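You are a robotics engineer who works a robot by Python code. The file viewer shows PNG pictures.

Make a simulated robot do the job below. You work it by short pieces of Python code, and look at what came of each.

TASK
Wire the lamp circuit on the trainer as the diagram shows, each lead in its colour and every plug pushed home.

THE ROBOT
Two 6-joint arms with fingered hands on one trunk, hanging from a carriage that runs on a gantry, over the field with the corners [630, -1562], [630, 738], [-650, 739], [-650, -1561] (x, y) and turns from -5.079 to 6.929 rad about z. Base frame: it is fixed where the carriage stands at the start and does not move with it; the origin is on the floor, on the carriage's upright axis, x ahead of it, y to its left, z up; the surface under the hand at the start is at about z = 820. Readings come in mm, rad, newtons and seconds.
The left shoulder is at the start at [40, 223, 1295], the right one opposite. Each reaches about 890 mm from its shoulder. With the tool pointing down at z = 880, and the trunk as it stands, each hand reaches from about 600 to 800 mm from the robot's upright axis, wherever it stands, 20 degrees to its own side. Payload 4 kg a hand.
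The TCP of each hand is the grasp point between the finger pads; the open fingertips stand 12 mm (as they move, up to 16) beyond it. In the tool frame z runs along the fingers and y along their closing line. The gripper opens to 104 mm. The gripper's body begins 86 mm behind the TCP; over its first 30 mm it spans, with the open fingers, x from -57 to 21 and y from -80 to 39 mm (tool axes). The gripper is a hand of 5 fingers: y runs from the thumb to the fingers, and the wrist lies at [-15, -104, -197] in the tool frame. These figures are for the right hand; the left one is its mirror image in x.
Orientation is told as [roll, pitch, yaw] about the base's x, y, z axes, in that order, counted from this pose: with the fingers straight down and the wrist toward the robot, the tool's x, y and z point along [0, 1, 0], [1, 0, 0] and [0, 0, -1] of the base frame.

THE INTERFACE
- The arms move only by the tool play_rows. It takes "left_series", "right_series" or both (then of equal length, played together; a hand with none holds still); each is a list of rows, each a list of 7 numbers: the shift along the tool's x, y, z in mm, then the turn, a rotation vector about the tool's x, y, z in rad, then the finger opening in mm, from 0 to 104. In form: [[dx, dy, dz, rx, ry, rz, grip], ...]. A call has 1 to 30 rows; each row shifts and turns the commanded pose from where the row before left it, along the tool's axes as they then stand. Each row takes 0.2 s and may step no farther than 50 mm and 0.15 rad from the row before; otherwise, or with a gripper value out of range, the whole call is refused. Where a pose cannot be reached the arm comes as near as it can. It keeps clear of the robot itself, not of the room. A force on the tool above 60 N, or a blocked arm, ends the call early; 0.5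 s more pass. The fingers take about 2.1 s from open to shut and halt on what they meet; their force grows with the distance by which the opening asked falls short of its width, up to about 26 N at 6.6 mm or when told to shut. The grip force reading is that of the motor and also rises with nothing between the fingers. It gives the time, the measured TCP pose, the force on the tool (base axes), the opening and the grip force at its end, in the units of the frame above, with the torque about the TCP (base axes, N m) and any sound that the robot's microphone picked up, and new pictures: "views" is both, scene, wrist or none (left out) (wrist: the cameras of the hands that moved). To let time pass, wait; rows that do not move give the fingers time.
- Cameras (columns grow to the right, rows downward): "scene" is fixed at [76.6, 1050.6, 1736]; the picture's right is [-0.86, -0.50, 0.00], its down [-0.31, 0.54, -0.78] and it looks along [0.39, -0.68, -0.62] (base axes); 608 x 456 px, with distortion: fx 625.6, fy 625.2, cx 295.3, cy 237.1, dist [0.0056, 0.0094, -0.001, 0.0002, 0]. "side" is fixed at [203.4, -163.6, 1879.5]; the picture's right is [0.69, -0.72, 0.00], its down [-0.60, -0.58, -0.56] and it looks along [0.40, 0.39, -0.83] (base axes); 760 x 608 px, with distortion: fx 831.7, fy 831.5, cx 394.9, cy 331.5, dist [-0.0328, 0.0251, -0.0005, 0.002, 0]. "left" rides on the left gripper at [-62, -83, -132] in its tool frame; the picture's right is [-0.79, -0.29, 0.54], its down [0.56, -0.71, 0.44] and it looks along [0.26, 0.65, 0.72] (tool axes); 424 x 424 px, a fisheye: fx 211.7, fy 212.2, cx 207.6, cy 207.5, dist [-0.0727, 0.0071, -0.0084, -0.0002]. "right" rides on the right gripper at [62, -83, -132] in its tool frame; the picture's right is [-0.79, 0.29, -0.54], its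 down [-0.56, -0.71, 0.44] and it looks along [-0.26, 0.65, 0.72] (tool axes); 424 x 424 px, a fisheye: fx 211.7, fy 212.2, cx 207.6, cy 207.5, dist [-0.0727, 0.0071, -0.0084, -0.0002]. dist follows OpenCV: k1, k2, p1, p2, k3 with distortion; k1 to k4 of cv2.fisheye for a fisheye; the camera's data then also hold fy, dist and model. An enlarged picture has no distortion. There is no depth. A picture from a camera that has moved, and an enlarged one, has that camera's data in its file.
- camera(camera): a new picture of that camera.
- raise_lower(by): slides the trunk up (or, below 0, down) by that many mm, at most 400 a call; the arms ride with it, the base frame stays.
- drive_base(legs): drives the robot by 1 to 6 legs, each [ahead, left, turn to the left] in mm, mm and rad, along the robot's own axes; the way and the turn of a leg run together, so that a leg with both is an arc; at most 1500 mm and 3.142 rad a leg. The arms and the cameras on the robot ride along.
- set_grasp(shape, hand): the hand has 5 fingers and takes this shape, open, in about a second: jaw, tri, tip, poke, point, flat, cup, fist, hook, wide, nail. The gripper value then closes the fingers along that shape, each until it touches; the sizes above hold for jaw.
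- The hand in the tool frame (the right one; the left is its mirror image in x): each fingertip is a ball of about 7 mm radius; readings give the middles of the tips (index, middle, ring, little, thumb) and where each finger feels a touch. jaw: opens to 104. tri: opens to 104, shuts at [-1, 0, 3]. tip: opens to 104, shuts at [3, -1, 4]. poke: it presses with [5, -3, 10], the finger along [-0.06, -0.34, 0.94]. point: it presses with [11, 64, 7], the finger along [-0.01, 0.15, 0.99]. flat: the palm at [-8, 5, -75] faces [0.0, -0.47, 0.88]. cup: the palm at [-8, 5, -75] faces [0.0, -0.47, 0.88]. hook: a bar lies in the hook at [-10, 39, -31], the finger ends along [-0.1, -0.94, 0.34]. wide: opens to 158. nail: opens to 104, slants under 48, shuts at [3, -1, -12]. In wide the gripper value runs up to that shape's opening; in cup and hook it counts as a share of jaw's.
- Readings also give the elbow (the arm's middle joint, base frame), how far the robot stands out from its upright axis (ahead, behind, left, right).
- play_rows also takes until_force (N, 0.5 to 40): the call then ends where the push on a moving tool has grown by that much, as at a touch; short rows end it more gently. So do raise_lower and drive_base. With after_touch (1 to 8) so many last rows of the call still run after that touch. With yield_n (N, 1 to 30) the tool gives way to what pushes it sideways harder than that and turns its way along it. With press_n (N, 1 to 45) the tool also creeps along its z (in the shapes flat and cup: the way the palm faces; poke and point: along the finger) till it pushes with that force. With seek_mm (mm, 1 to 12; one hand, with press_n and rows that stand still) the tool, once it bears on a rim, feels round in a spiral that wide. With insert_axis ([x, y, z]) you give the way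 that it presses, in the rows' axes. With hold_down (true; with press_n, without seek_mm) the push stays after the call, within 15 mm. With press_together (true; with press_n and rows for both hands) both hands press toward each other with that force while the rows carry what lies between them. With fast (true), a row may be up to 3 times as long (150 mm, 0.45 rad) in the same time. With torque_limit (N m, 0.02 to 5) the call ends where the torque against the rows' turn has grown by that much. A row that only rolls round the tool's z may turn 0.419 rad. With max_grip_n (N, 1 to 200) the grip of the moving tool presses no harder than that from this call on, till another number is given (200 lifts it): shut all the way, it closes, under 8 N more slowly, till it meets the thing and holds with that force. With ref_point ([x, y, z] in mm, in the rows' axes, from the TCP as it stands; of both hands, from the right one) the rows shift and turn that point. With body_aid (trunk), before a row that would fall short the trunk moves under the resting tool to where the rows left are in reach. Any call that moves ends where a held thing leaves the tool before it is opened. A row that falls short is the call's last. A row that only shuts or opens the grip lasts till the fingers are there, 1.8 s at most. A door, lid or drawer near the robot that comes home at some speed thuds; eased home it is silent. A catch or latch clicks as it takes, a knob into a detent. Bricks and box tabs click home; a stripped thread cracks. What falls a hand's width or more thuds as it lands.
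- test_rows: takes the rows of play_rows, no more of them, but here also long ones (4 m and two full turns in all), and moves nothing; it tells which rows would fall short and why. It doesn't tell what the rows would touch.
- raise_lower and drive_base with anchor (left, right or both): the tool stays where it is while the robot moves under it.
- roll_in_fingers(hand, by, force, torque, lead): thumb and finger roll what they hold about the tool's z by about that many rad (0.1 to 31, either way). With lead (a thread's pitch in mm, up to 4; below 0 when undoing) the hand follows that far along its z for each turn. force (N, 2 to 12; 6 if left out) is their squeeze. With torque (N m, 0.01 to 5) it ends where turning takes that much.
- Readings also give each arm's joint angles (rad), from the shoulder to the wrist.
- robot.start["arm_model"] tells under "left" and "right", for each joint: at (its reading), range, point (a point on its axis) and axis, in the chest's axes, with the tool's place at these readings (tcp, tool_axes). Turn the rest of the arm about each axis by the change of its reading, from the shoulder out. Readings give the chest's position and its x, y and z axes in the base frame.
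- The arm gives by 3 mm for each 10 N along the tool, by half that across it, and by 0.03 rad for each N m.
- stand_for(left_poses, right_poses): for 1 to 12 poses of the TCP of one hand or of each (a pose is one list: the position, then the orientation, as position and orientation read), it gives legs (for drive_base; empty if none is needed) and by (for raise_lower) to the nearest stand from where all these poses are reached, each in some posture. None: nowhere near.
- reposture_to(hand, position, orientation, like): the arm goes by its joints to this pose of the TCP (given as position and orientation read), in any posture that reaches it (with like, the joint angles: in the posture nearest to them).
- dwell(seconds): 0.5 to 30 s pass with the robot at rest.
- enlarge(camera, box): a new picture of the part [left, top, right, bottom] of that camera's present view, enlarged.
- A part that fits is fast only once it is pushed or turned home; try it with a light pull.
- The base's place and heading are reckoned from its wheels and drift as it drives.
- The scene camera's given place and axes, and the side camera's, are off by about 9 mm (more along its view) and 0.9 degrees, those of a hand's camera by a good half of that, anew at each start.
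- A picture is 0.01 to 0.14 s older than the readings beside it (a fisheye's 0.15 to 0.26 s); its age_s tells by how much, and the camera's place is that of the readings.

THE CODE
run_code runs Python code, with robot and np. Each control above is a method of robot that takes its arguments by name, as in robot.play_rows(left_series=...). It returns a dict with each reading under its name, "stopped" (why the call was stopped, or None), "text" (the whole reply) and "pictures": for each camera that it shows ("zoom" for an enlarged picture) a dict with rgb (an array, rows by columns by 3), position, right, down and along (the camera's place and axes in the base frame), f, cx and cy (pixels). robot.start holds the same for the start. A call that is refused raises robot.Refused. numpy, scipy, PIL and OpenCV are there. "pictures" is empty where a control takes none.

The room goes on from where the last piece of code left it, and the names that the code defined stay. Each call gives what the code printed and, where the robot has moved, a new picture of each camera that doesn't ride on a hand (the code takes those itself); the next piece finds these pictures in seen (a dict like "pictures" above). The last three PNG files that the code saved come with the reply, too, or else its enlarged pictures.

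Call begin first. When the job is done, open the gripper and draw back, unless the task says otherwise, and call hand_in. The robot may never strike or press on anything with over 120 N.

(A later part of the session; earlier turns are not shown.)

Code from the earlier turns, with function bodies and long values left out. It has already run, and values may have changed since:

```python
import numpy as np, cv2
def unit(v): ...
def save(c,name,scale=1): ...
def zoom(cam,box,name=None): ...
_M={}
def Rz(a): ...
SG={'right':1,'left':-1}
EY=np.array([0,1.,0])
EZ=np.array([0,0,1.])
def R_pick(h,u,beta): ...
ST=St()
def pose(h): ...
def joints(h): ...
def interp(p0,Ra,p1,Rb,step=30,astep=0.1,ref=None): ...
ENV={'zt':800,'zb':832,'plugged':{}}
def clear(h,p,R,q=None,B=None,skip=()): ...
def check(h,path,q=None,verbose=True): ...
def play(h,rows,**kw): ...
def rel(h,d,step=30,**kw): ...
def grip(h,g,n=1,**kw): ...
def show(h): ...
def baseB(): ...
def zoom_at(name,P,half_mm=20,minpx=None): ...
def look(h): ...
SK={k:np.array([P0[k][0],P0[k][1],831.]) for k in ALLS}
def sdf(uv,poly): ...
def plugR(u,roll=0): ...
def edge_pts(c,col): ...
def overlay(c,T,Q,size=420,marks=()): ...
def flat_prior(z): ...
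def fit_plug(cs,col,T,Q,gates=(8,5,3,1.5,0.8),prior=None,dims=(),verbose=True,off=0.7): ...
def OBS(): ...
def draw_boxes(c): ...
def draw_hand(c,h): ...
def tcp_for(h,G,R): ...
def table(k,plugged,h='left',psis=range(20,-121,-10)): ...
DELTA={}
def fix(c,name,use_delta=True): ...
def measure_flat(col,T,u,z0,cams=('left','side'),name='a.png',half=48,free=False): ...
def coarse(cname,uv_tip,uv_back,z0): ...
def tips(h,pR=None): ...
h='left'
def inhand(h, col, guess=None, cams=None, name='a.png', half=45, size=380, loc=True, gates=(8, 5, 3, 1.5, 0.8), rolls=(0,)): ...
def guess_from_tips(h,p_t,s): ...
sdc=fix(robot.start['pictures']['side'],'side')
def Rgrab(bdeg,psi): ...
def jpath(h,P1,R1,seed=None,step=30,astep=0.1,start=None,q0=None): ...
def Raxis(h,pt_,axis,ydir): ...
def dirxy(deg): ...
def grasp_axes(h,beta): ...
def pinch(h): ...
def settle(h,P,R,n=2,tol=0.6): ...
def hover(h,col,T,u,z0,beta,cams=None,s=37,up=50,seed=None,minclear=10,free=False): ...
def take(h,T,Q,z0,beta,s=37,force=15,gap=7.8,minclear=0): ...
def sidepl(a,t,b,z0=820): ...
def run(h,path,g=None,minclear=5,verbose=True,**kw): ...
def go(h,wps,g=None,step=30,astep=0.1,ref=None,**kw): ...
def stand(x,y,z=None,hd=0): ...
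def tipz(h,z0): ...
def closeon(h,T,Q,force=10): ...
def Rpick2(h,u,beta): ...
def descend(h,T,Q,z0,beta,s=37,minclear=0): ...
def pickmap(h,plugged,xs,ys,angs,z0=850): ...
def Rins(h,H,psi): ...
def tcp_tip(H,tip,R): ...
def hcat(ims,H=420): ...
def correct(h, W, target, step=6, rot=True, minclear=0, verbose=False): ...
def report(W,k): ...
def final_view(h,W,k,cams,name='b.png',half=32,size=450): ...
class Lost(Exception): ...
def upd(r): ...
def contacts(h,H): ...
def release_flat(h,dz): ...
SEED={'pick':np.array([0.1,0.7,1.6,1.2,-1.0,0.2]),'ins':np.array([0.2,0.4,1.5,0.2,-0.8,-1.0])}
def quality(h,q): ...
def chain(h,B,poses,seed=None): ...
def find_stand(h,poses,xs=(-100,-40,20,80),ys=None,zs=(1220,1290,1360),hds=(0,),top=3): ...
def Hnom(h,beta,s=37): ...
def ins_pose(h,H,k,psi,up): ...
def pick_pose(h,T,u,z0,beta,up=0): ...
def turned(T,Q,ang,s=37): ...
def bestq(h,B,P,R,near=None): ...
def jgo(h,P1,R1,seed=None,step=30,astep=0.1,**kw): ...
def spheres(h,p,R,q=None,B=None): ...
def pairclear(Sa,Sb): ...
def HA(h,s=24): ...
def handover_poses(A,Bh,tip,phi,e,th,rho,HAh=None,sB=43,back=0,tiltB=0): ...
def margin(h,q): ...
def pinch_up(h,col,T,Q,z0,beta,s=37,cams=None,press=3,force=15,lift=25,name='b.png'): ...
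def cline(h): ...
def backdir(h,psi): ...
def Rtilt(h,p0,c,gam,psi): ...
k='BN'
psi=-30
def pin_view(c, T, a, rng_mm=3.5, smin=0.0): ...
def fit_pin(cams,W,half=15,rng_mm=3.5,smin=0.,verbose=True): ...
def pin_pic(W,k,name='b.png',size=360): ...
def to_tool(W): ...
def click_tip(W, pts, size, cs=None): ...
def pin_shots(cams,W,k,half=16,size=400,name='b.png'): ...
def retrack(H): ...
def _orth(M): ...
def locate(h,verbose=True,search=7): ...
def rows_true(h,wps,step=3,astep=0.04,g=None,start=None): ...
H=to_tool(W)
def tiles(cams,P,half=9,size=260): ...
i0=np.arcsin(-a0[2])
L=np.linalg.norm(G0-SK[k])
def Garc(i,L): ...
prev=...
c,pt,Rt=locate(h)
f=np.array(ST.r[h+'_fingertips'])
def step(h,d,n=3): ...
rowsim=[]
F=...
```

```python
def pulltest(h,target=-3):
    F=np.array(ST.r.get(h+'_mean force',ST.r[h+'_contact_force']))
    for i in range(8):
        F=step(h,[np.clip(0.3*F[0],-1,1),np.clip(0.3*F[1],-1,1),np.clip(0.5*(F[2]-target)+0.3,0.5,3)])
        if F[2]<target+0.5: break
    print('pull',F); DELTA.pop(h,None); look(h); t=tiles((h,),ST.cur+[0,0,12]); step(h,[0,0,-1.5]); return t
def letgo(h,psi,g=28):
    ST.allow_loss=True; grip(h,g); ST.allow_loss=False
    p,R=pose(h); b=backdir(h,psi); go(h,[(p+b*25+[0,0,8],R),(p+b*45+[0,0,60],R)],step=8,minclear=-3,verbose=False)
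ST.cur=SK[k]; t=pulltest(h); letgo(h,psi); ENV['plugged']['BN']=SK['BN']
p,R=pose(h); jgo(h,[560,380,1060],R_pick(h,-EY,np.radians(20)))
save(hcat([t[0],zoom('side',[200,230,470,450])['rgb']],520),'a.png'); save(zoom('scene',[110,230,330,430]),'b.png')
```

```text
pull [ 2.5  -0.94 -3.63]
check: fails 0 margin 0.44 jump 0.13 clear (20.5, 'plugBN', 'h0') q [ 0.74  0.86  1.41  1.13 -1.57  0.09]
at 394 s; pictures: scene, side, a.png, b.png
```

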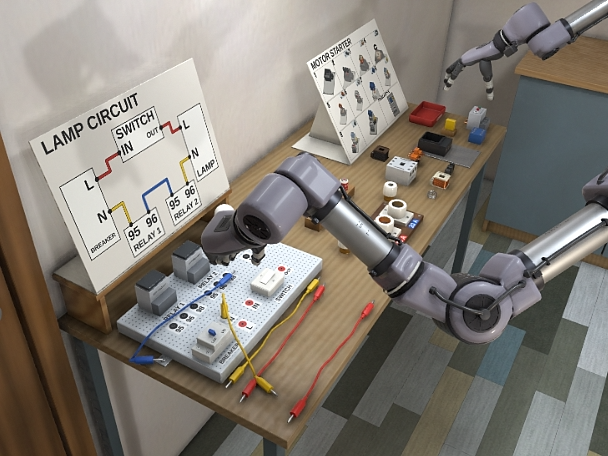

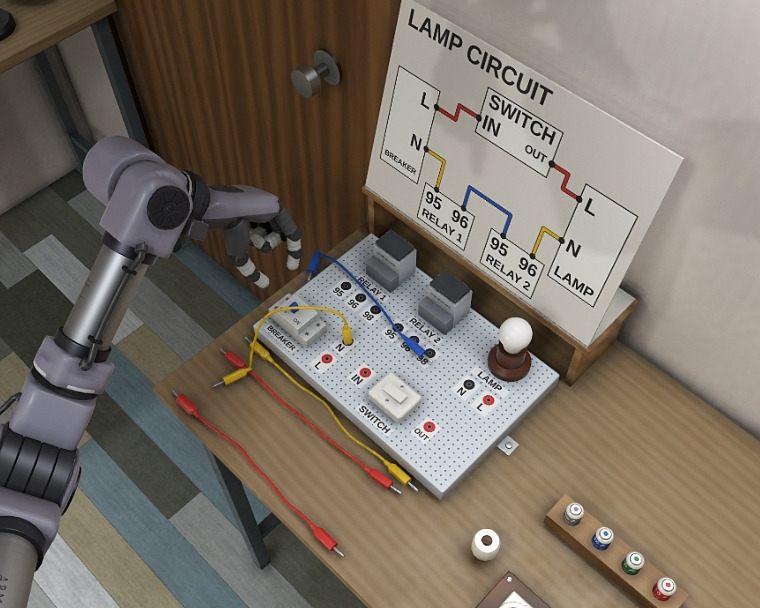

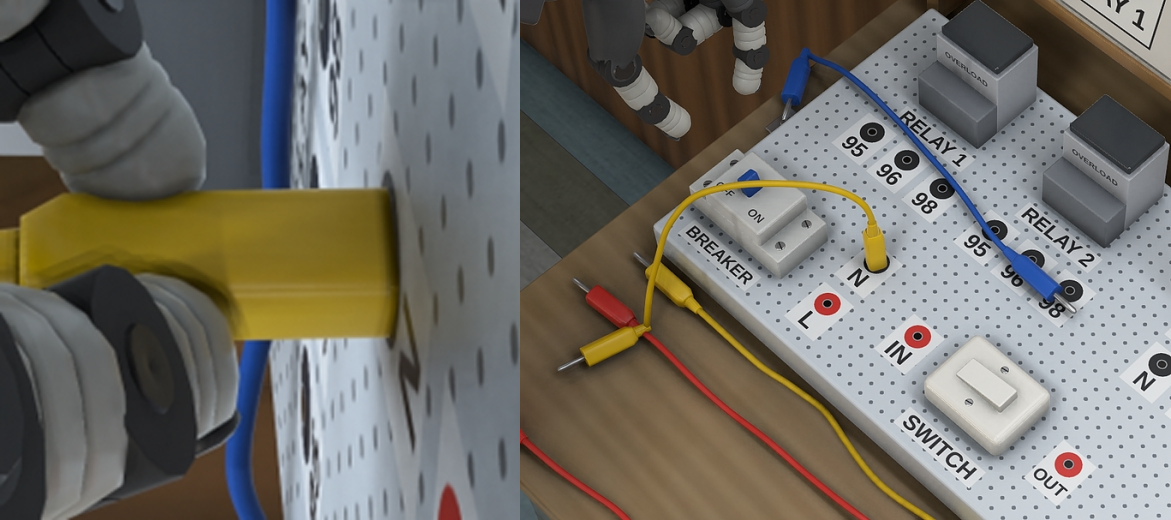

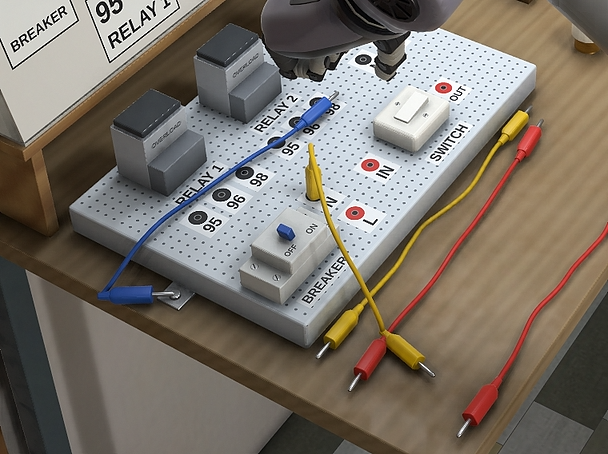

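```python
lib18=r'''
def H0nom(h,s=43):
    a=unit([0.948*SG[h],-0.315,-0.04]); c=unit([0.32*SG[h],0.945,0.07]); c=unit(c-a*(a@c)); return np.array([2.6*SG[h],-0.3,6.4])+s*a,np.c_[a,c,np.cross(a,c)]
def arc_pose(h,H,c0,k,psi,gam,iota,L,s=43):
    R=Rtilt(h,H[1][:,0],c0,gam,psi); i=np.radians(iota); G=SK[k]+L*(-np.cos(i)*backdir(h,psi)+np.sin(i)*EZ)
    return G-R@(H[0]-s*H[1][:,0]),R
def ins_clear(h,k,psi,g0=55,g1=45):
    Hn=H0nom(h); c=Hn[1][:,1]; out=[]
    for gam,io,L in((g0,g0,41),((g0+g1)/2,(g0+90)/2,39),(g1,90,25)):
        P,R=arc_pose(h,Hn,c,k,psi,gam,io,L); cl=[x for x in clear(h,P,R) if not(x[1]=='board' and x[2] in('h0','h7','h1'))][0]; out.append('%d %s/%s'%(cl[0],cl[1].replace('plug',''),cl[2]))
    return out
def pick0_pose(h,T,u,z0,up=0,s=42):
    R=Rpick2(h,u,0.0); return tcp_for(h,np.array([T[0],T[1],z0+10+up])-s*unit(u),R),R
def ins_poses(h,k,psi,g0=55,g1=45):
    Hn=H0nom(h); return [arc_pose(h,Hn,Hn[1][:,1],k,psi,*x) for x in((g0,g0,90),(g0,g0,41),(g1,90,25))]
'''
open('lib18.py','w').write(lib18); exec(lib18)
def margin(h,q):
    r=_M[h]['rng']; return min(np.minimum(q-r[:,0],r[:,1]-q).min(),q[1]+0.15)
for psi in(-10,-20,-30,-40,-50): print(psi,ins_clear(h,'R1_95',psi),ins_clear(h,'R1_95',psi,50,35))
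a=fix(zoom('side',[160,320,330,450]),'side'); save(a,'a.png',0.7)
t,b=sdc,None
T,u=sidepl(sdc,(213,386),(251,368)); print(T,u,clear(h,*pick0_pose(h,T,u,820),skip=('h0','h7'))[:3])
SEED['yaw']=np.array([0.3,0.6,1.4,1.0,-1.4,-2.0])
res=find_stand(h,[pick0_pose(h,T,u,820),pick0_pose(h,T,u,820,80)],xs=(-100,-40,20),ys=(-100,0,100,200),zs=(1220,1300)); print(np.round(res[2],2))
res=find_stand(h,ins_poses(h,'R1_95',-25),xs=(-40,20,80),ys=(-150,-80,0,80),zs=(1180,1240)); print(np.round(res[2],2))
```

```text
-10 ['13 relay1s/h2', '13 relay1s/h1', '6 relay1s/h1'] ['14 relay1/h3', '14 relay1s/h1', '6 relay1s/h1']
-20 ['11 relay1s/h1', '13 relay1s/h1', '9 relay1s/h1'] ['12 relay1s/h2', '13 relay1s/h1', '8 relay1s/h1']
-30 ['8 relay1s/h1', '13 relay1s/h1', '12 relay1s/h1'] ['8 relay1s/h1', '13 relay1s/h1', '11 relay1s/h1']
-40 ['7 relay1s/h1', '14 relay1s/h0', '12 breaker/h11'] ['5 relay1s/h1', '13 relay1s/h0', '14 relay1s/h1']
-50 ['8 relay1s/h0', '14 relay1s/h0', '11 breaker/h11'] ['5 relay1s/h1', '13 relay1s/h0', '18 relay1s/h1']
[456.004 444.41  826.   ] [-0.962  0.272  0.   ] [(12.9, 'table', 'h1'), (20.0, 'board', 'h21'), (29.2, 'breaker', 'h21')]
now -1.00 [(0.16, (-100, 200, 0, 1300)), (0.12, (20, 0, 0, 1300)), (0.12, (20, 100, 0, 1300))]
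[[ 0.81  0.12  0.79  0.77 -1.65 -1.61]
 [ 0.78  0.14  1.1   0.82 -1.85 -1.41]]
now -0.07 [(0.51, (80, -80, 0, 1180)), (0.42, (20, -80, 0, 1180)), (0.41, (80, -150, 0, 1180))]
[[ 0.37  0.45  1.55 -0.19 -0.72 -0.33]
 [ 0.29  0.39  1.55 -0.32 -0.66 -0.25]
 [ 0.3   0.39  1.64 -0.14 -0.85 -0.29]]
at 394 s; pictures: a.png
```

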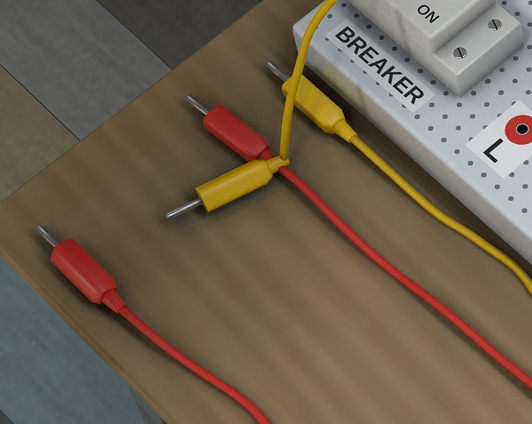

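```python
res=find_stand(h,[pick0_pose(h,T,u,820),pick0_pose(h,T,u,820,70)],xs=(-40,20,80),ys=(-60,0,60,120),zs=(1360,1420)); print(np.round(res[2],2))
cs=[zoom_at(n,[495,440,826],55) for n in('side','scene')]
Ty,Qy=fit_plug(cs,'yellow',T,plugR(u),off=0.2)
Tr,ur=sidepl(a,(190/0.7,99/0.7),(281/0.7,165/0.7)); Tr,Qr=fit_plug(cs,'red',Tr,plugR(ur),off=0.2)
save(hcat([overlay(dict(c,rgb=overlay(c,Tr,Qr,c['rgb'].shape[0])),Ty,Qy,400) for c in cs],400),'a.png')
def seg_clear(h,P,R,Ts,Qs):
    pts=[(Ts-s*Qs[:,0],2 if s<18 else 7 if s<50 else 4) for s in range(0,63,3)]; f=[(P+R@np.array([7*SG[h],18,4.]),7.5),(P+R@np.array([0,-19,3.]),8.5)]
    return [round(min(np.linalg.norm(c-x)-r-rx for x,rx in pts),1) for c,r in f]
for s in(30,34,38,42): print(s,seg_clear(h,*pick0_pose(h,Ty,Qy[:,0]*[1,1,0],820,s=s),Tr,Qr))
```

```text
now -1.00 [(0.34, (80, 60, 0, 1420)), (0.33, (80, 0, 0, 1420)), (0.32, (80, 120, 0, 1420))]
[[ 0.26  0.45  1.16  1.11 -1.59 -1.77]
 [ 0.19  0.54  1.45  1.22 -1.67 -1.56]]
fit tip [454.6 443.3 826.2] axis [-0.965  0.262 -0.009] n [164, 96] rms [0.18, 0.43] off [ 0. -0.  0.  0.] 
fit tip [504.2 489.  825.7] axis [-0.072  0.997 -0.021] n [127, 101] rms [0.22, 0.24] off [ 0. -0.  0.  0.] 
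30 [np.float64(20.6), np.float64(5.6)]
34 [np.float64(17.7), np.float64(1.9)]
38 [np.float64(15.1), np.float64(-1.8)]
42 [np.float64(12.9), np.float64(-5.5)]
at 394 s; pictures: a.png
```

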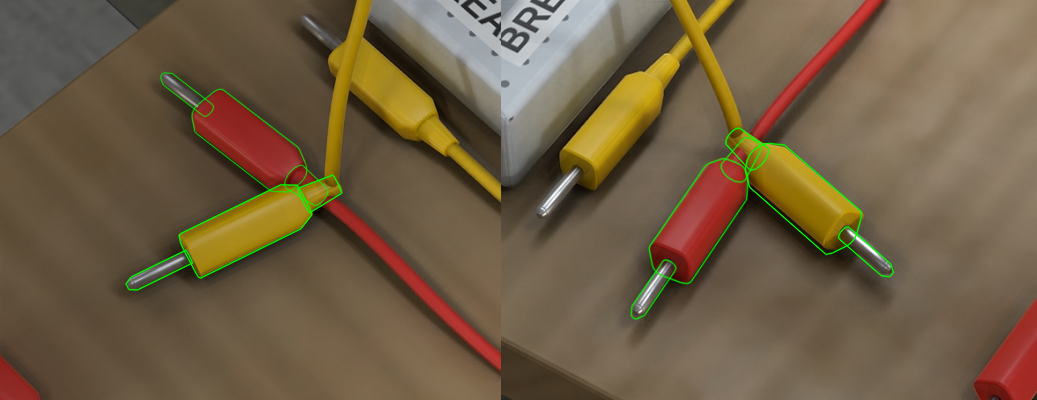

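```python
lib19=r'''
def descend0(h,T,Q,z0,s=42,minclear=0,ang=None):
    # straight-down pinch; moves are taken from the pose that the hand camera gave
    G=T-s*Q[:,0]; u=unit([Q[0,0],Q[1,0],0]) if ang is None else dirxy(ang); R=Rpick2(h,u,0.0); P=tcp_for(h,G,R); P[2]=z0+13.2
    rows,path=rows_true(h,[(P+[0,0,22],R),(P,R)] if ST.true[0][2]>P[2]+22 else [(P,R)],step=8,astep=0.08); f,mm,j,w,q=check(h,path)
    assert not f and j<0.6 and w[0]>minclear; play(h,rows)
    p,_=pose(h); assert np.linalg.norm(p-P)<6,p-P
    for i in range(6):
        tc=ST.r.get(h+'_touch'); F=ST.r[h+'_contact_force']
        if tc or F[2]>2: break
        rel(h,[0,0,-0.9])
    print('  down',i,'tcp z %.1f'%(pose(h)[0][2]-z0),'Fz',F[2],'touch',tc)
def shut0(h,force=15):
    play(h,[[0,0,0,0,0,0,0]]*5,press_n=3,max_grip_n=force); print('  shut: gf',ST.r[h+'_finger_force'],'w',ST.r[h+'_grip_width'],ST.r[h+'_fingertips'][0],ST.r[h+'_fingertips'][4])
def lift0(h,col,s=42,lift=25,cams=None,name='b.png'):
    rel(h,[0,0,8],step=2.7); rel(h,[0,0,lift-8],step=6); upd(robot.dwell(seconds=0.5)); show(h)
    g=guess_from_tips(h,grasp_axes(h,0.0)[0],s); g=(g[0]+[0,0,3.3],g[1])
    W,H=inhand(h,col,g,name=name,cams=cams or (h,'side','scene'),size=300); contacts(h,H); return W,H
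def hover0(h,T,u,z0,s=42,up=45,seed=None,minclear=10):
    P,R=pick0_pose(h,T,u,z0,up,s)
    if ST.grip[h]!=26: grip(h,26)
    if seed is None: seed=bestq(h,baseB(),P+[0,0,25],R,joints(h))[1]
    path=jpath(h,P+[0,0,25],R,seed); path+=interp(*path[-1],P,R,13); run(h,path,minclear=minclear); upd(robot.dwell(seconds=0.5)); locate(h)
'''
open('lib19.py','w').write(lib19); exec(lib19)
stand(80,40,1420)
q=chain(h,baseB(),[pick0_pose(h,Ty,Qy[:,0]*[1,1,0],820,70)],seed=SEED['yaw'])[1][0]; print(q)
hover0(h,Ty,unit(Qy[:,0]*[1,1,0]),820,s=31,seed=q)
T,Q=measure_flat('yellow',Ty,Qy[:,0],820,cams=(h,'scene'),free=True)
```

```text
stand [  78.8     38.7     -0.004 1418.8  ]
[ 0.192  0.588  1.409  1.265 -1.656 -1.584]
check: fails 0 margin 0.37 jump 0.12 clear (47.7, 'table', 'h7') q [ 0.17  0.57  1.36  1.25 -1.62 -1.65]
locate n 1 cost 0.0 cam err [-0.2 -0.  -0.2] tcp err [-1.2  0.4 -0.2]
fit tip [454.8 442.7 826.5] axis [-0.967  0.255 -0.006] n [80, 94] rms [0.22, 0.45] off [-0.   0.5  0.1 -0.1]
at 404 s; pictures: scene, side, a.png
```

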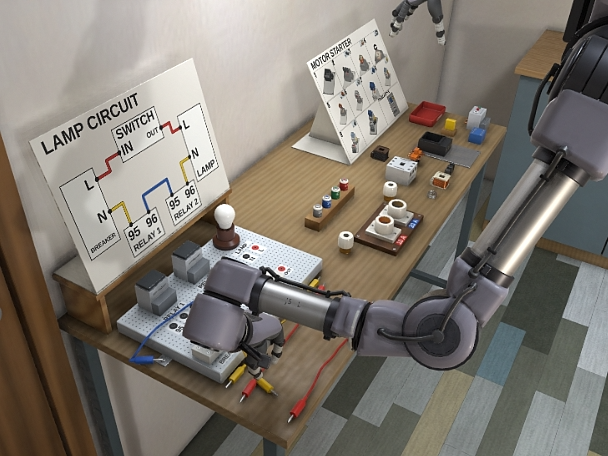

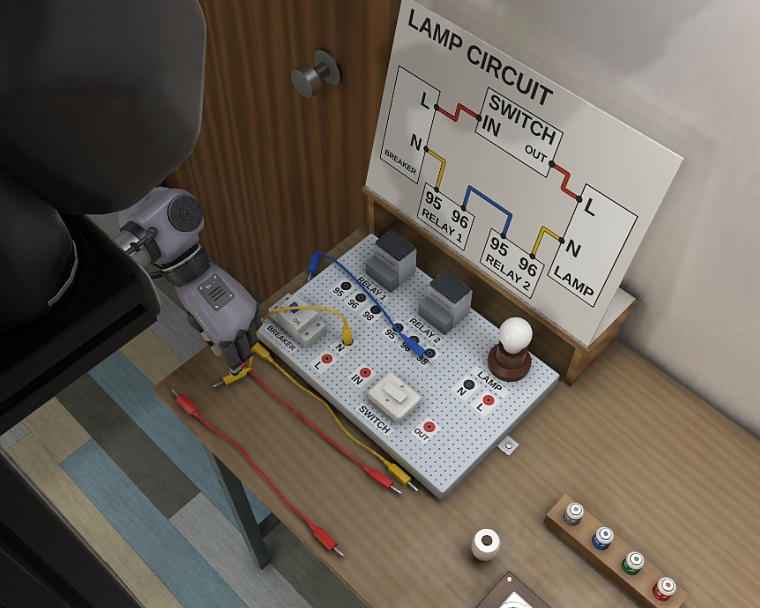

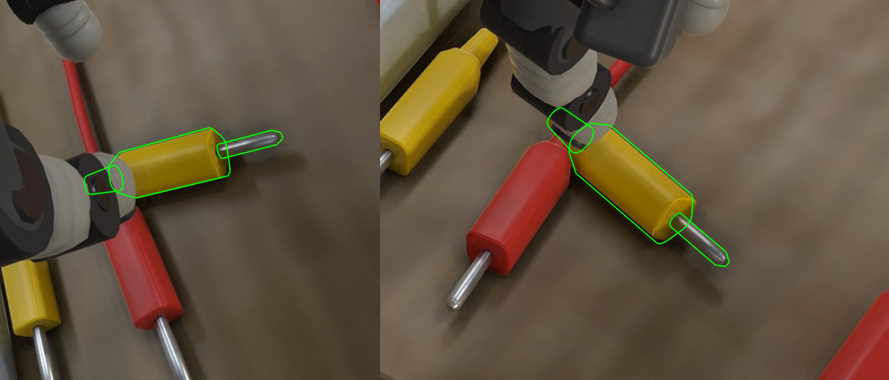

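```python
descend0(h,T,Q,820,s=31); shut0(h,10)
rel(h,[0,0,9],step=3); rel(h,[-14,-30,0],step=6); ST.allow_loss=True; rel(h,[0,0,-7.5],step=2.5); grip(h,26); ST.allow_loss=False
rel(h,[8,-2,30],step=10); upd(robot.dwell(seconds=1)); locate(h)
T,Q=measure_flat('yellow',T+[-14,-30,0],Q[:,0],820,cams=(h,'scene'))
```

```text
check: fails 0 margin 0.39 jump 0.04 clear (2.5, 'table', 'h7') q [ 0.23  0.5   1.16  1.17 -1.57 -1.78]
  down 0 tcp z 12.3 Fz 3.8 touch [None, None, None, None, [-3.6, -23.6, 11.7]]
  shut: gf 10.2 w 1.4 [-6.6, 8.1, 4.7] [2.2, -13.7, 2.5]
STOPPED: stopped in row 3 (left hand): the held thing left the tool; the commanded pose is now the measured one
Traceback (most recent call last):
  File "code78", line 3, in <module>
    rel(h,[0,0,9],step=3); rel(h,[-14,-30,0],step=6); ST.allow_loss=True; rel(h,[0,0,-7.5],step=2.5); grip(h,26); ST.allow_loss=False
                           ~~~^^^^^^^^^^^^^^^^^^^^^^
  File "code50", line 9, in upd
    if 'left the tool' in r['stopped'] and not getattr(ST,'allow_loss',False): raise Lost()
                                                                               ^^^^^^^^^^^^
Lost
at 410 s; pictures: scene, side
```

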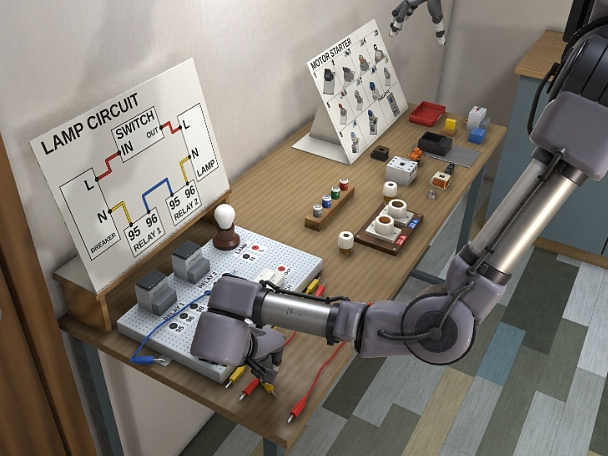

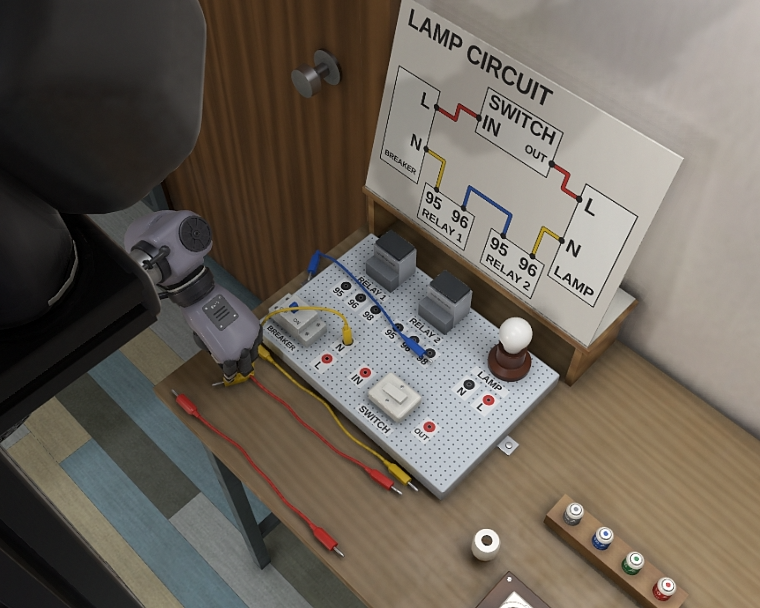

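```python
show(h); grip(h,26); rel(h,[8,0,28],step=10); upd(robot.dwell(seconds=1)); locate(h)
T,Q=measure_flat('yellow',T+[0,-5,0],Q[:,0],820,cams=(h,'scene'),free=True,half=40); print(Q)
```

```text
left [483.6, 426.4, 843.2] [-0.002, -0.042, -1.543] F [-1.2, 1.9, 0.4] w 0.0 gf 10.0 tips [-5.2, -2.2, 2.3] [1.9, -4.3, 0.5] []
locate n 1 cost 0.4 cam err [-0.2  0.6 -0.7] tcp err [-0.9 -0.9  0.8]
fit tip [455.2 445.7 824.7] axis [-0.902  0.43  -0.042] n [119, 120] rms [0.18, 0.2] off [-0.5  0.3  0.1  0.1] 
[[-0.902 -0.43  -0.041]
 [ 0.43  -0.903  0.012]
 [-0.042 -0.007  0.999]]
at 413 s; pictures: scene, side, a.png
```

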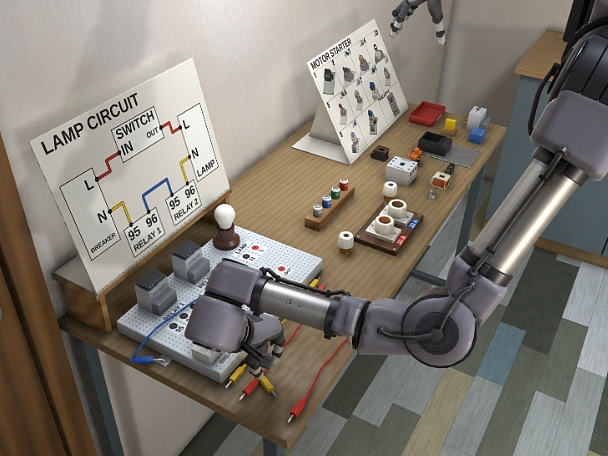

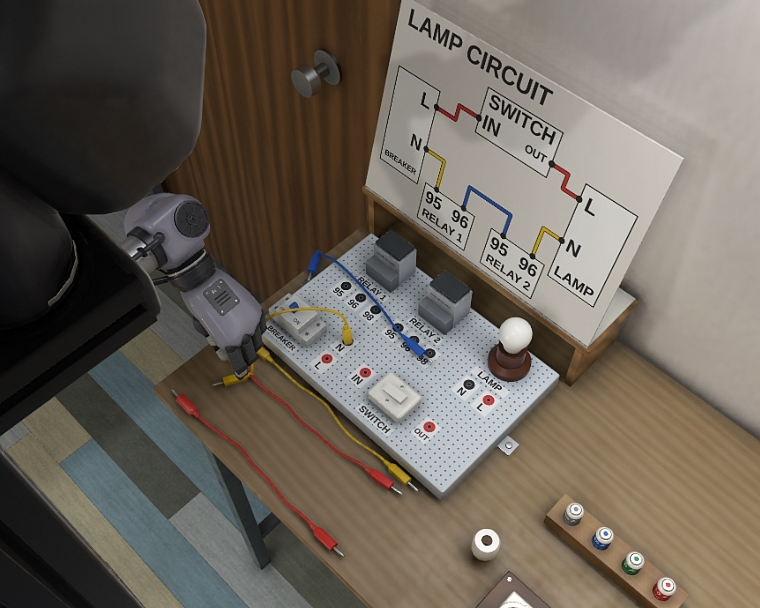

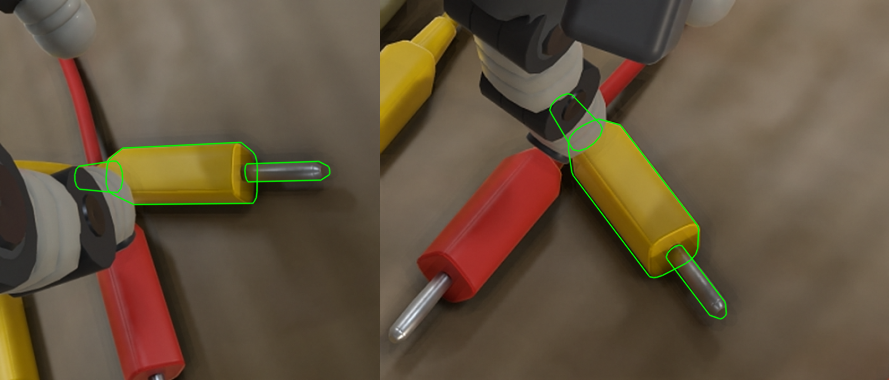

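```python
descend0(h,T,Q,820,s=31); shut0(h,10); show(h)
ST.allow_loss=True; rel(h,[0,0,2]); rel(h,[-24,-32,0],step=5); show(h); grip(h,26); ST.allow_loss=False
rel(h,[8,-2,30],step=10); upd(robot.dwell(seconds=1)); locate(h)
T,Q=measure_flat('yellow',T+[-24,-32,0],Q[:,0],820,cams=(h,'scene'),free=True)
```

```text
check: fails 0 margin 0.28 jump 0.07 clear (2.5, 'table', 'h7') q [ 0.3   0.46  1.09  1.08 -1.69 -1.94]
  down 2 tcp z 12.6 Fz 3.4 touch [None, None, None, None, [-4.2, -22.8, 12.1]]
  shut: gf 9.9 w 0.1 [-5.8, 3.1, 4.5] [4.2, -14.6, 4.7]
left [486.3, 431.4, 831.9] [-0.002, -0.038, -1.725] F [-1.27, 0.34, 3.59] w 0.1 gf 9.9 tips [-5.8, 3.1, 4.5] [4.2, -14.6, 4.7] [('left_touch', [[-3.4, -1.1, 4.6], None, None, None, [2.7, -12.9, 4.7]])]
left [462.2, 398.0, 833.6] [0.0, -0.044, -1.727] F [-0.1, 0.5, 0.1] w 0.1 gf 9.9 tips [-6.1, 1.2, 4.3] [7.1, -16.0, 3.4] [('left_touch', [[-3.1, -1.3, 4.4], None, None, None, [4.0, -11.3, 5.5]])]
locate n 3 cost 2.8 cam err [-1.9 -0.2  0.6] tcp err [-1.2  1.2  0.7]
fit tip [430.3 412.7 824.8] axis [-0.924  0.38  -0.034] n [96, 105] rms [0.22, 0.21] off [-0.2  0.2  0.1  0. ]
at 424 s; pictures: scene, side, a.png
```

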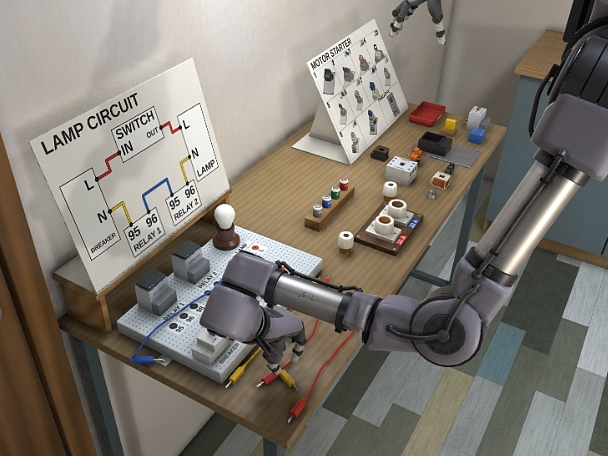

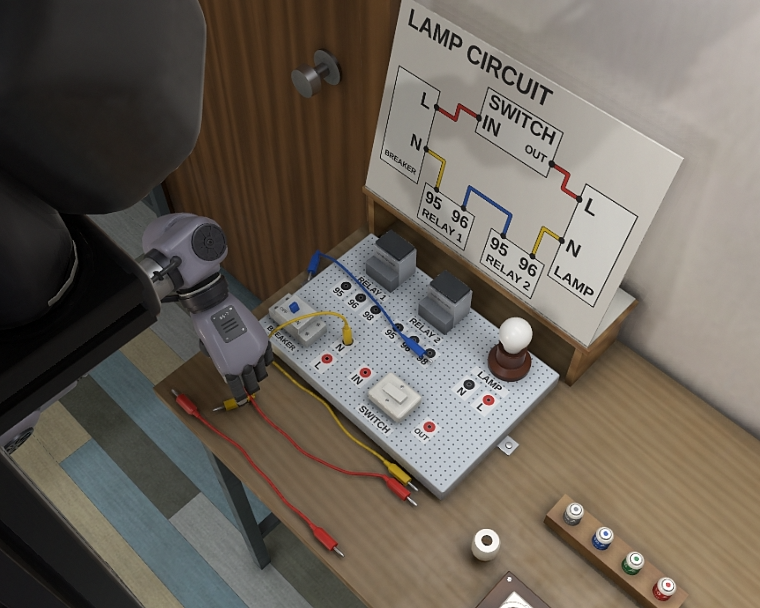

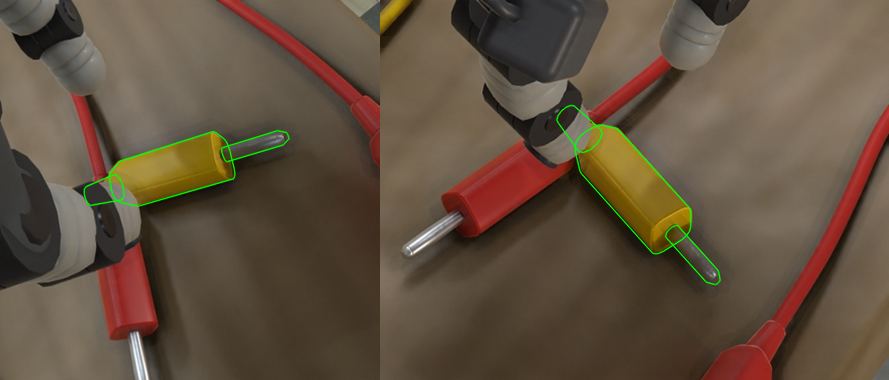

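```python
rel(h,[-10,-35,45],step=15); upd(robot.dwell(seconds=1)); locate(h)
C=T-56*Q[:,0]; print(C)
save(hcat([zoom_at(n,C,30)['rgb'] for n in(h,'side','scene')],450),'a.png')
```

```text
locate n 5 cost 0.8 cam err [-0.4  0.1  0.1] tcp err [-1.6  0.6  0.9]
[482.032 391.398 826.679]
at 426 s; pictures: scene, side, a.png
```

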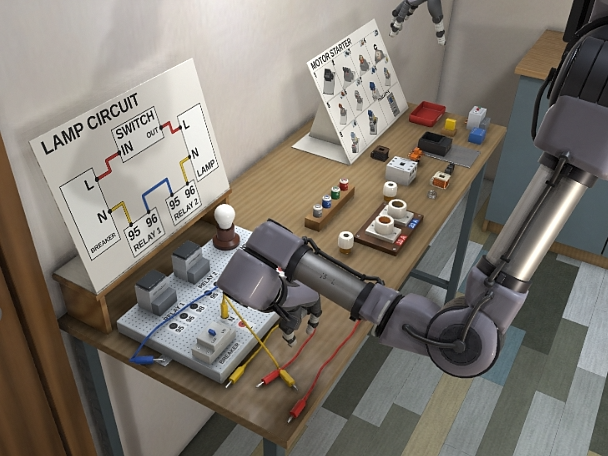

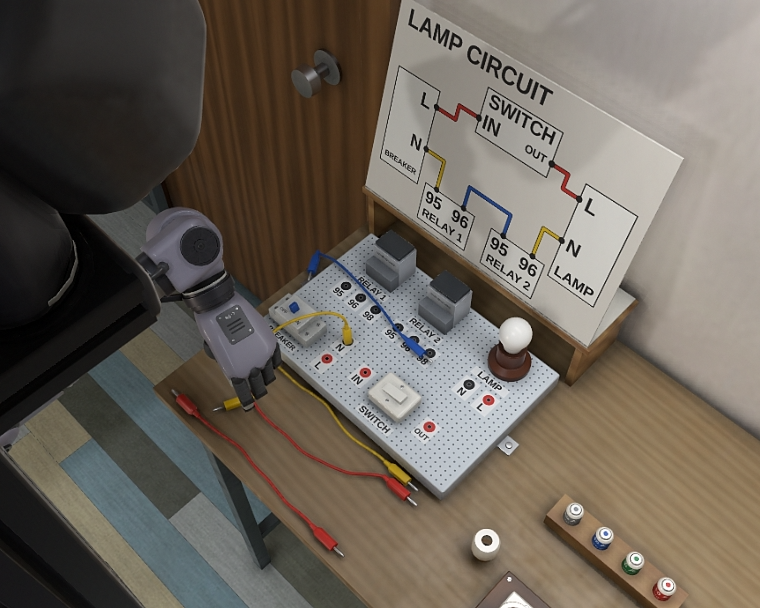

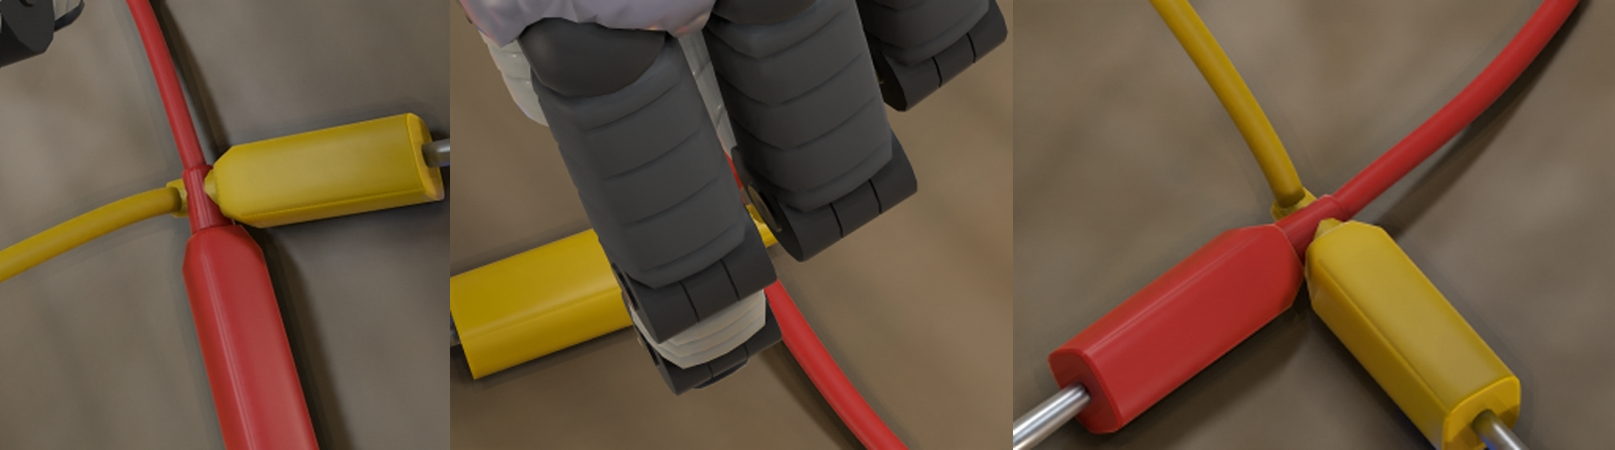

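```python
rel(h,[2,35,-40],step=15); upd(robot.dwell(seconds=0.5)); locate(h)
descend0(h,T,Q,820,s=32); shut0(h,15)
rel(h,[0,0,8],step=2.7); show(h); rel(h,[0,0,14],step=4); show(h)
p,R=pose(h); go(h,[(p+[-6,-40,0],Rz(0.25)@R)],step=6,astep=0.05)
ST.allow_loss=True; rel(h,[0,0,-19.5],step=4); show(h); grip(h,26); ST.allow_loss=False
rel(h,[8,0,30],step=10); upd(robot.dwell(seconds=1)); locate(h)
u2=Rz(0.25)@Q[:,0]; T,Q=measure_flat('yellow',T-32*Q[:,0]+[-6,-40,0]+32*u2,u2,820,cams=(h,'scene'),free=True)
```

```text
locate n 3 cost 1.4 cam err [-0.1  0.8 -0.8] tcp err [-2.1  0.2  0.1]
check: fails 0 margin 0.32 jump 0.03 clear (2.5, 'table', 'h7') q [ 0.14  0.46  1.32  1.13 -1.64 -1.79]
  down 0 tcp z 14.1 Fz 4.7 touch [None, None, None, None, [-5.3, -24.6, 12.5]]
  shut: gf 15.1 w 0.9 [-6.2, 5.6, 4.9] [5.0, -12.1, 2.9]
left [463.8, 395.4, 838.7] [0.005, -0.037, -1.679] F [-0.3, -0.2, 1.0] w 1.1 gf 14.7 tips [-6.2, 5.6, 4.9] [5.0, -12.1, 2.9] [('left_touch', [[-4.4, 3.5, 4.3], None, None, None, [1.8, -8.0, 2.6]])]
left [462.5, 395.8, 853.2] [0.005, -0.037, -1.679] F [-0.5, 0.1, -0.7] w 1.1 gf 14.8 tips [-6.2, 5.6, 4.9] [5.0, -12.1, 2.9] [('left_touch', [[-3.7, 2.7, 3.9], None, None, None, [2.0, -7.6, 3.5]])]
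check: fails 0 margin 0.37 jump 0.04 clear (22.6, 'table', 'h7') q [-0.03  0.45  1.62  1.13 -1.47 -1.44]
left [458.2, 356.0, 835.6] [0.002, -0.038, -1.428] F [-0.4, 0.0, -0.5] w 1.1 gf 14.8 tips [-6.2, 5.6, 4.9] [5.0, -12.1, 2.9] [('left_touch', [[-3.3, 3.3, 3.6], None, None, None, [0.9, -7.7, 3.3]])]
locate n 1 cost 0.7 cam err [-0.7 -0.5 -0.9] tcp err [ 0.8 -0.8 -0.3]
fit tip [421.4 355.6 824. ] axis [-0.995 -0.085 -0.052] n [87, 114] rms [0.39, 0.18] off [-0.6  0.2  0.1  0.1]
at 441 s; pictures: scene, side, a.png
```

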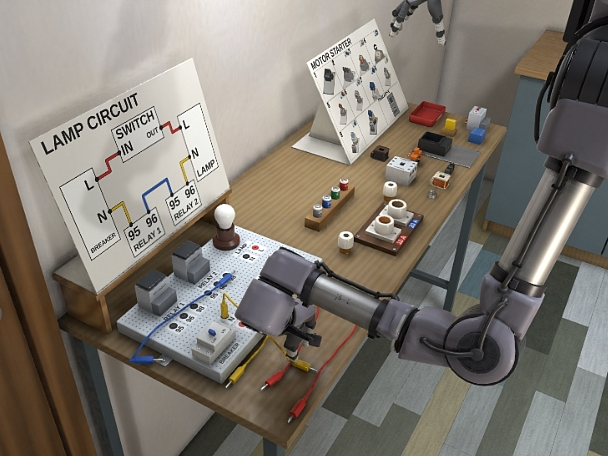

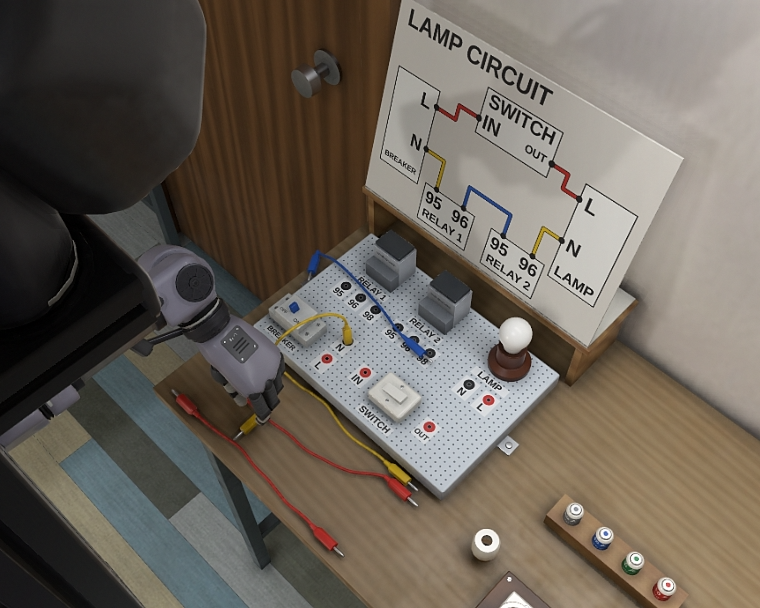

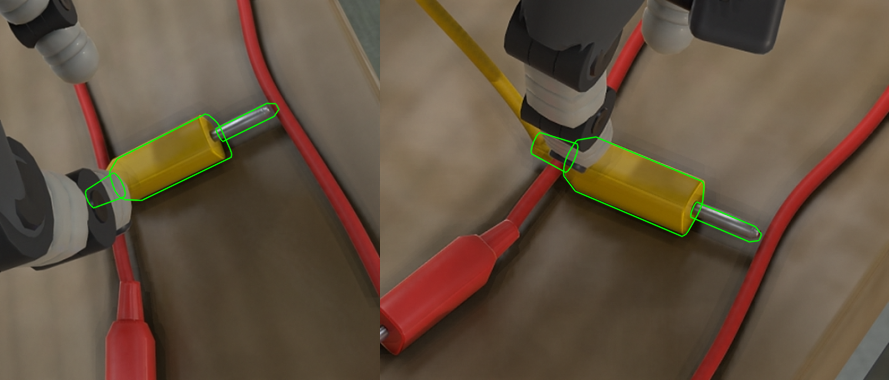

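```python
lib19=lib19.replace('z0+13.2','z0+13.7'); exec(lib19); ROLL=0.03
descend0(h,T,Q,820,s=42); shut0(h,15)
W,H=lift0(h,'yellow',cams=(h,'scene'),name='a.png')
def carry_ready(h,H,k,psi,gam=55,up=12):
    c0=cline(h); R=Rtilt(h,H[1][:,0],c0,gam,psi); return tcp_tip(H,SK[k]+[0,0,up],R),R
k='R1_95'; psi=-25; p,R=pose(h); R1=Rtilt(h,H[1][:,0],cline(h),15,-40)
go(h,[(p+[10,0,60],R)],step=15); jgo(h,[590,400,990],R1,step=15,astep=0.1); show(h)
```

```text
check: fails 0 margin 0.57 jump 0.07 clear (3.3, 'table', 'h0') q [-0.06  0.43  1.6   1.05 -1.31 -1.28]
  down 2 tcp z 12.9 Fz 1.5 touch [None, None, None, None, [-3.7, -24.8, 13.3]]
  shut: gf 15.0 w 3.8 [-5.9, 6.5, 3.7] [4.6, -10.9, 2.8]
left [465.8, 360.2, 855.4] [0.007, -0.01, -1.209] F [0.22, 0.15, -0.05] w 3.6 gf 15.0 tips [-5.9, 6.5, 3.7] [4.0, -10.5, 1.9] [('left_touch', [[-3.6, 2.9, 4.4], None, None, None, [2.0, -6.8, 3.2]])]
locate n 0 cost 0.0 cam err [0. 0. 0.] tcp err [-2.1 -0.   0.6]
fit tip [423.  370.7 848.3] axis [-0.98   0.19  -0.055] n [87, 72] rms [0.38, 0.23] off [-0.  -0.1 -0.   0.1] 
in tool: tip [-34.4 -24.3   7.3] axis [-0.85  -0.525  0.043] grip at s=40.3 off axis 3.1 world tip [423.  370.7 848.3] [-0.98   0.19  -0.055]
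plug frame:  index c[-40.6  11.4   0. ] t[-40.6   7.1   0. ] thumb c[-40.1  -7.7   4.9] t[-40.3  -3.8   3. ] gf 15.0
check: fails 0 margin 0.61 jump 0.03 clear (37.0, 'table', 'h0') q [-0.07  0.55  1.84  1.12 -1.4  -1.07]
check: fails 0 margin 0.49 jump 0.09 clear (57.0, 'breaker', 'h0') q [-0.03  0.34  1.93  0.26 -1.03 -0.07]
left [588.5, 400.8, 990.0] [0.139, -0.193, -0.167] F [-0.2, -0.3, -0.4] w 3.9 gf 15.3 tips [-5.9, 6.5, 3.7] [5.4, -11.2, 2.4] [('left_touch', [[-3.5, 3.5, 4.2], None, None, None, [2.2, -7.4, 2.8]])]
at 453 s; pictures: scene, side, a.png
```

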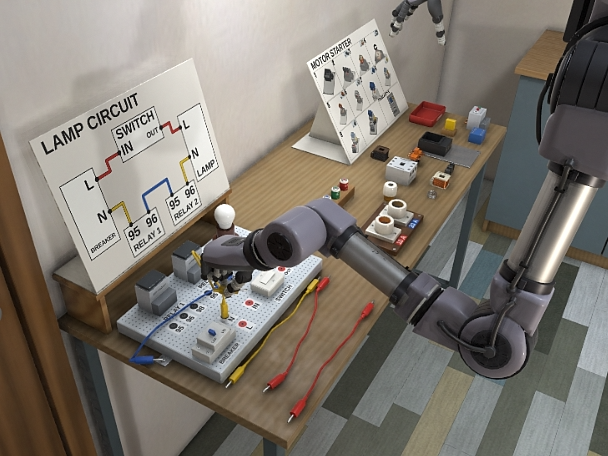

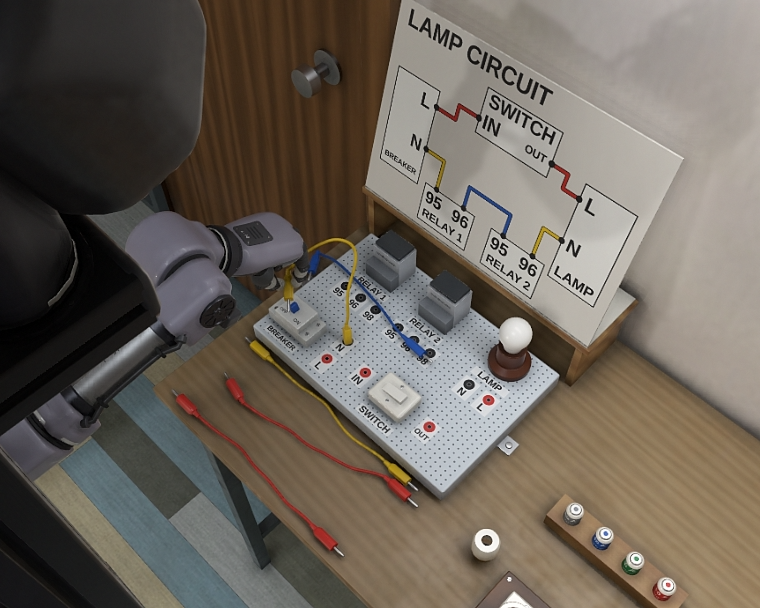

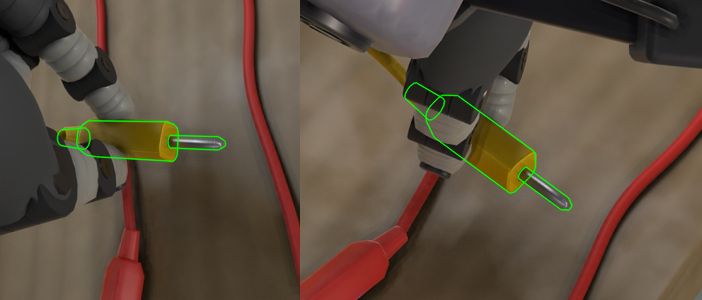

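```python
def restand(h,x,y,z):
    B=baseB(); d=Rz(B[2]).T@np.array([x-B[0],y-B[1],0])
    if z>B[3]+3: upd(robot.raise_lower(by=float(z-B[3]),anchor=h))
    if np.linalg.norm(d)>3: upd(robot.drive_base(legs=[[float(d[0]),float(d[1]),0]],anchor=h))
    if z<B[3]-3: upd(robot.raise_lower(by=float(z-B[3]),anchor=h))
    print('stand',np.round(baseB(),3))
restand(h,40,-80,1220); upd(robot.dwell(seconds=0.5))
W,H=inhand(h,'yellow',H,name='a.png',size=300); contacts(h,H)
def ins_clear2(h,H,c,k,psi,g0,g1,s):
    out=[]
    for gam,io,L in((g0,g0,s-2),((g0+g1)/2,(g0+90)/2,s-4),(g1,90,s-18)):
        P,R=arc_pose(h,H,c,k,psi,gam,io,L,s); cl=[x for x in clear(h,P,R) if not(x[1]=='board' and x[2] in('h0','h7','h1'))][0]; out.append('%d %s/%s'%(cl[0],cl[1].replace('plug',''),cl[2]))
    return out
for psi in(-15,-25,-35,-45): print(psi,ins_clear2(h,H,cline(h),k,psi,55,45,41),ins_clear2(h,H,cline(h),k,psi,50,35,41))
```

```text
stand [  38.6    -78.9     -0.003 1223.3  ]
locate n 7 cost 1.4 cam err [-0.7  0.8 -1. ] tcp err [0.2 1.2 0.5]
fit tip [560.1 376.5 977.4] axis [-0.654 -0.736 -0.174] n [58, 154, 66] rms [0.48, 0.22, 0.37] off [-0.2  0.3  0.3  0.1  0.1 -0. ] 
in tool: tip [-33.6 -24.6   4.7] axis [-0.837 -0.545 -0.047] grip at s=39.1 off axis 3.4 world tip [560.1 376.5 977.4] [-0.654 -0.736 -0.174]
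plug frame:  index c[-40.1  10.2   4.7] t[-40.6   6.8   3.4] thumb c[-38.1  -9.7   2.1] t[-39.2  -5.    2. ] gf 15.1
-15 ['0 BN/h27', '9 switch/h28', '5 BN/h12'] ['8 BN/h27', '14 relay1/h3', '5 relay1s/h1']
-25 ['4 board/h28', '12 BN/h12', '3 BN/h12'] ['11 relay1s/h1', '13 relay1s/h1', '7 relay1s/h1']
-35 ['4 board/h28', '12 relay1s/h0', '10 BN/h12'] ['7 relay1s/h1', '11 relay1s/h0', '9 relay1s/h1']
-45 ['4 board/h28', '11 relay1s/h0', '4 breaker/h11'] ['5 relay1s/h1', '10 relay1s/h0', '12 relay1s/h1']
at 460 s; pictures: scene, side, a.png
```

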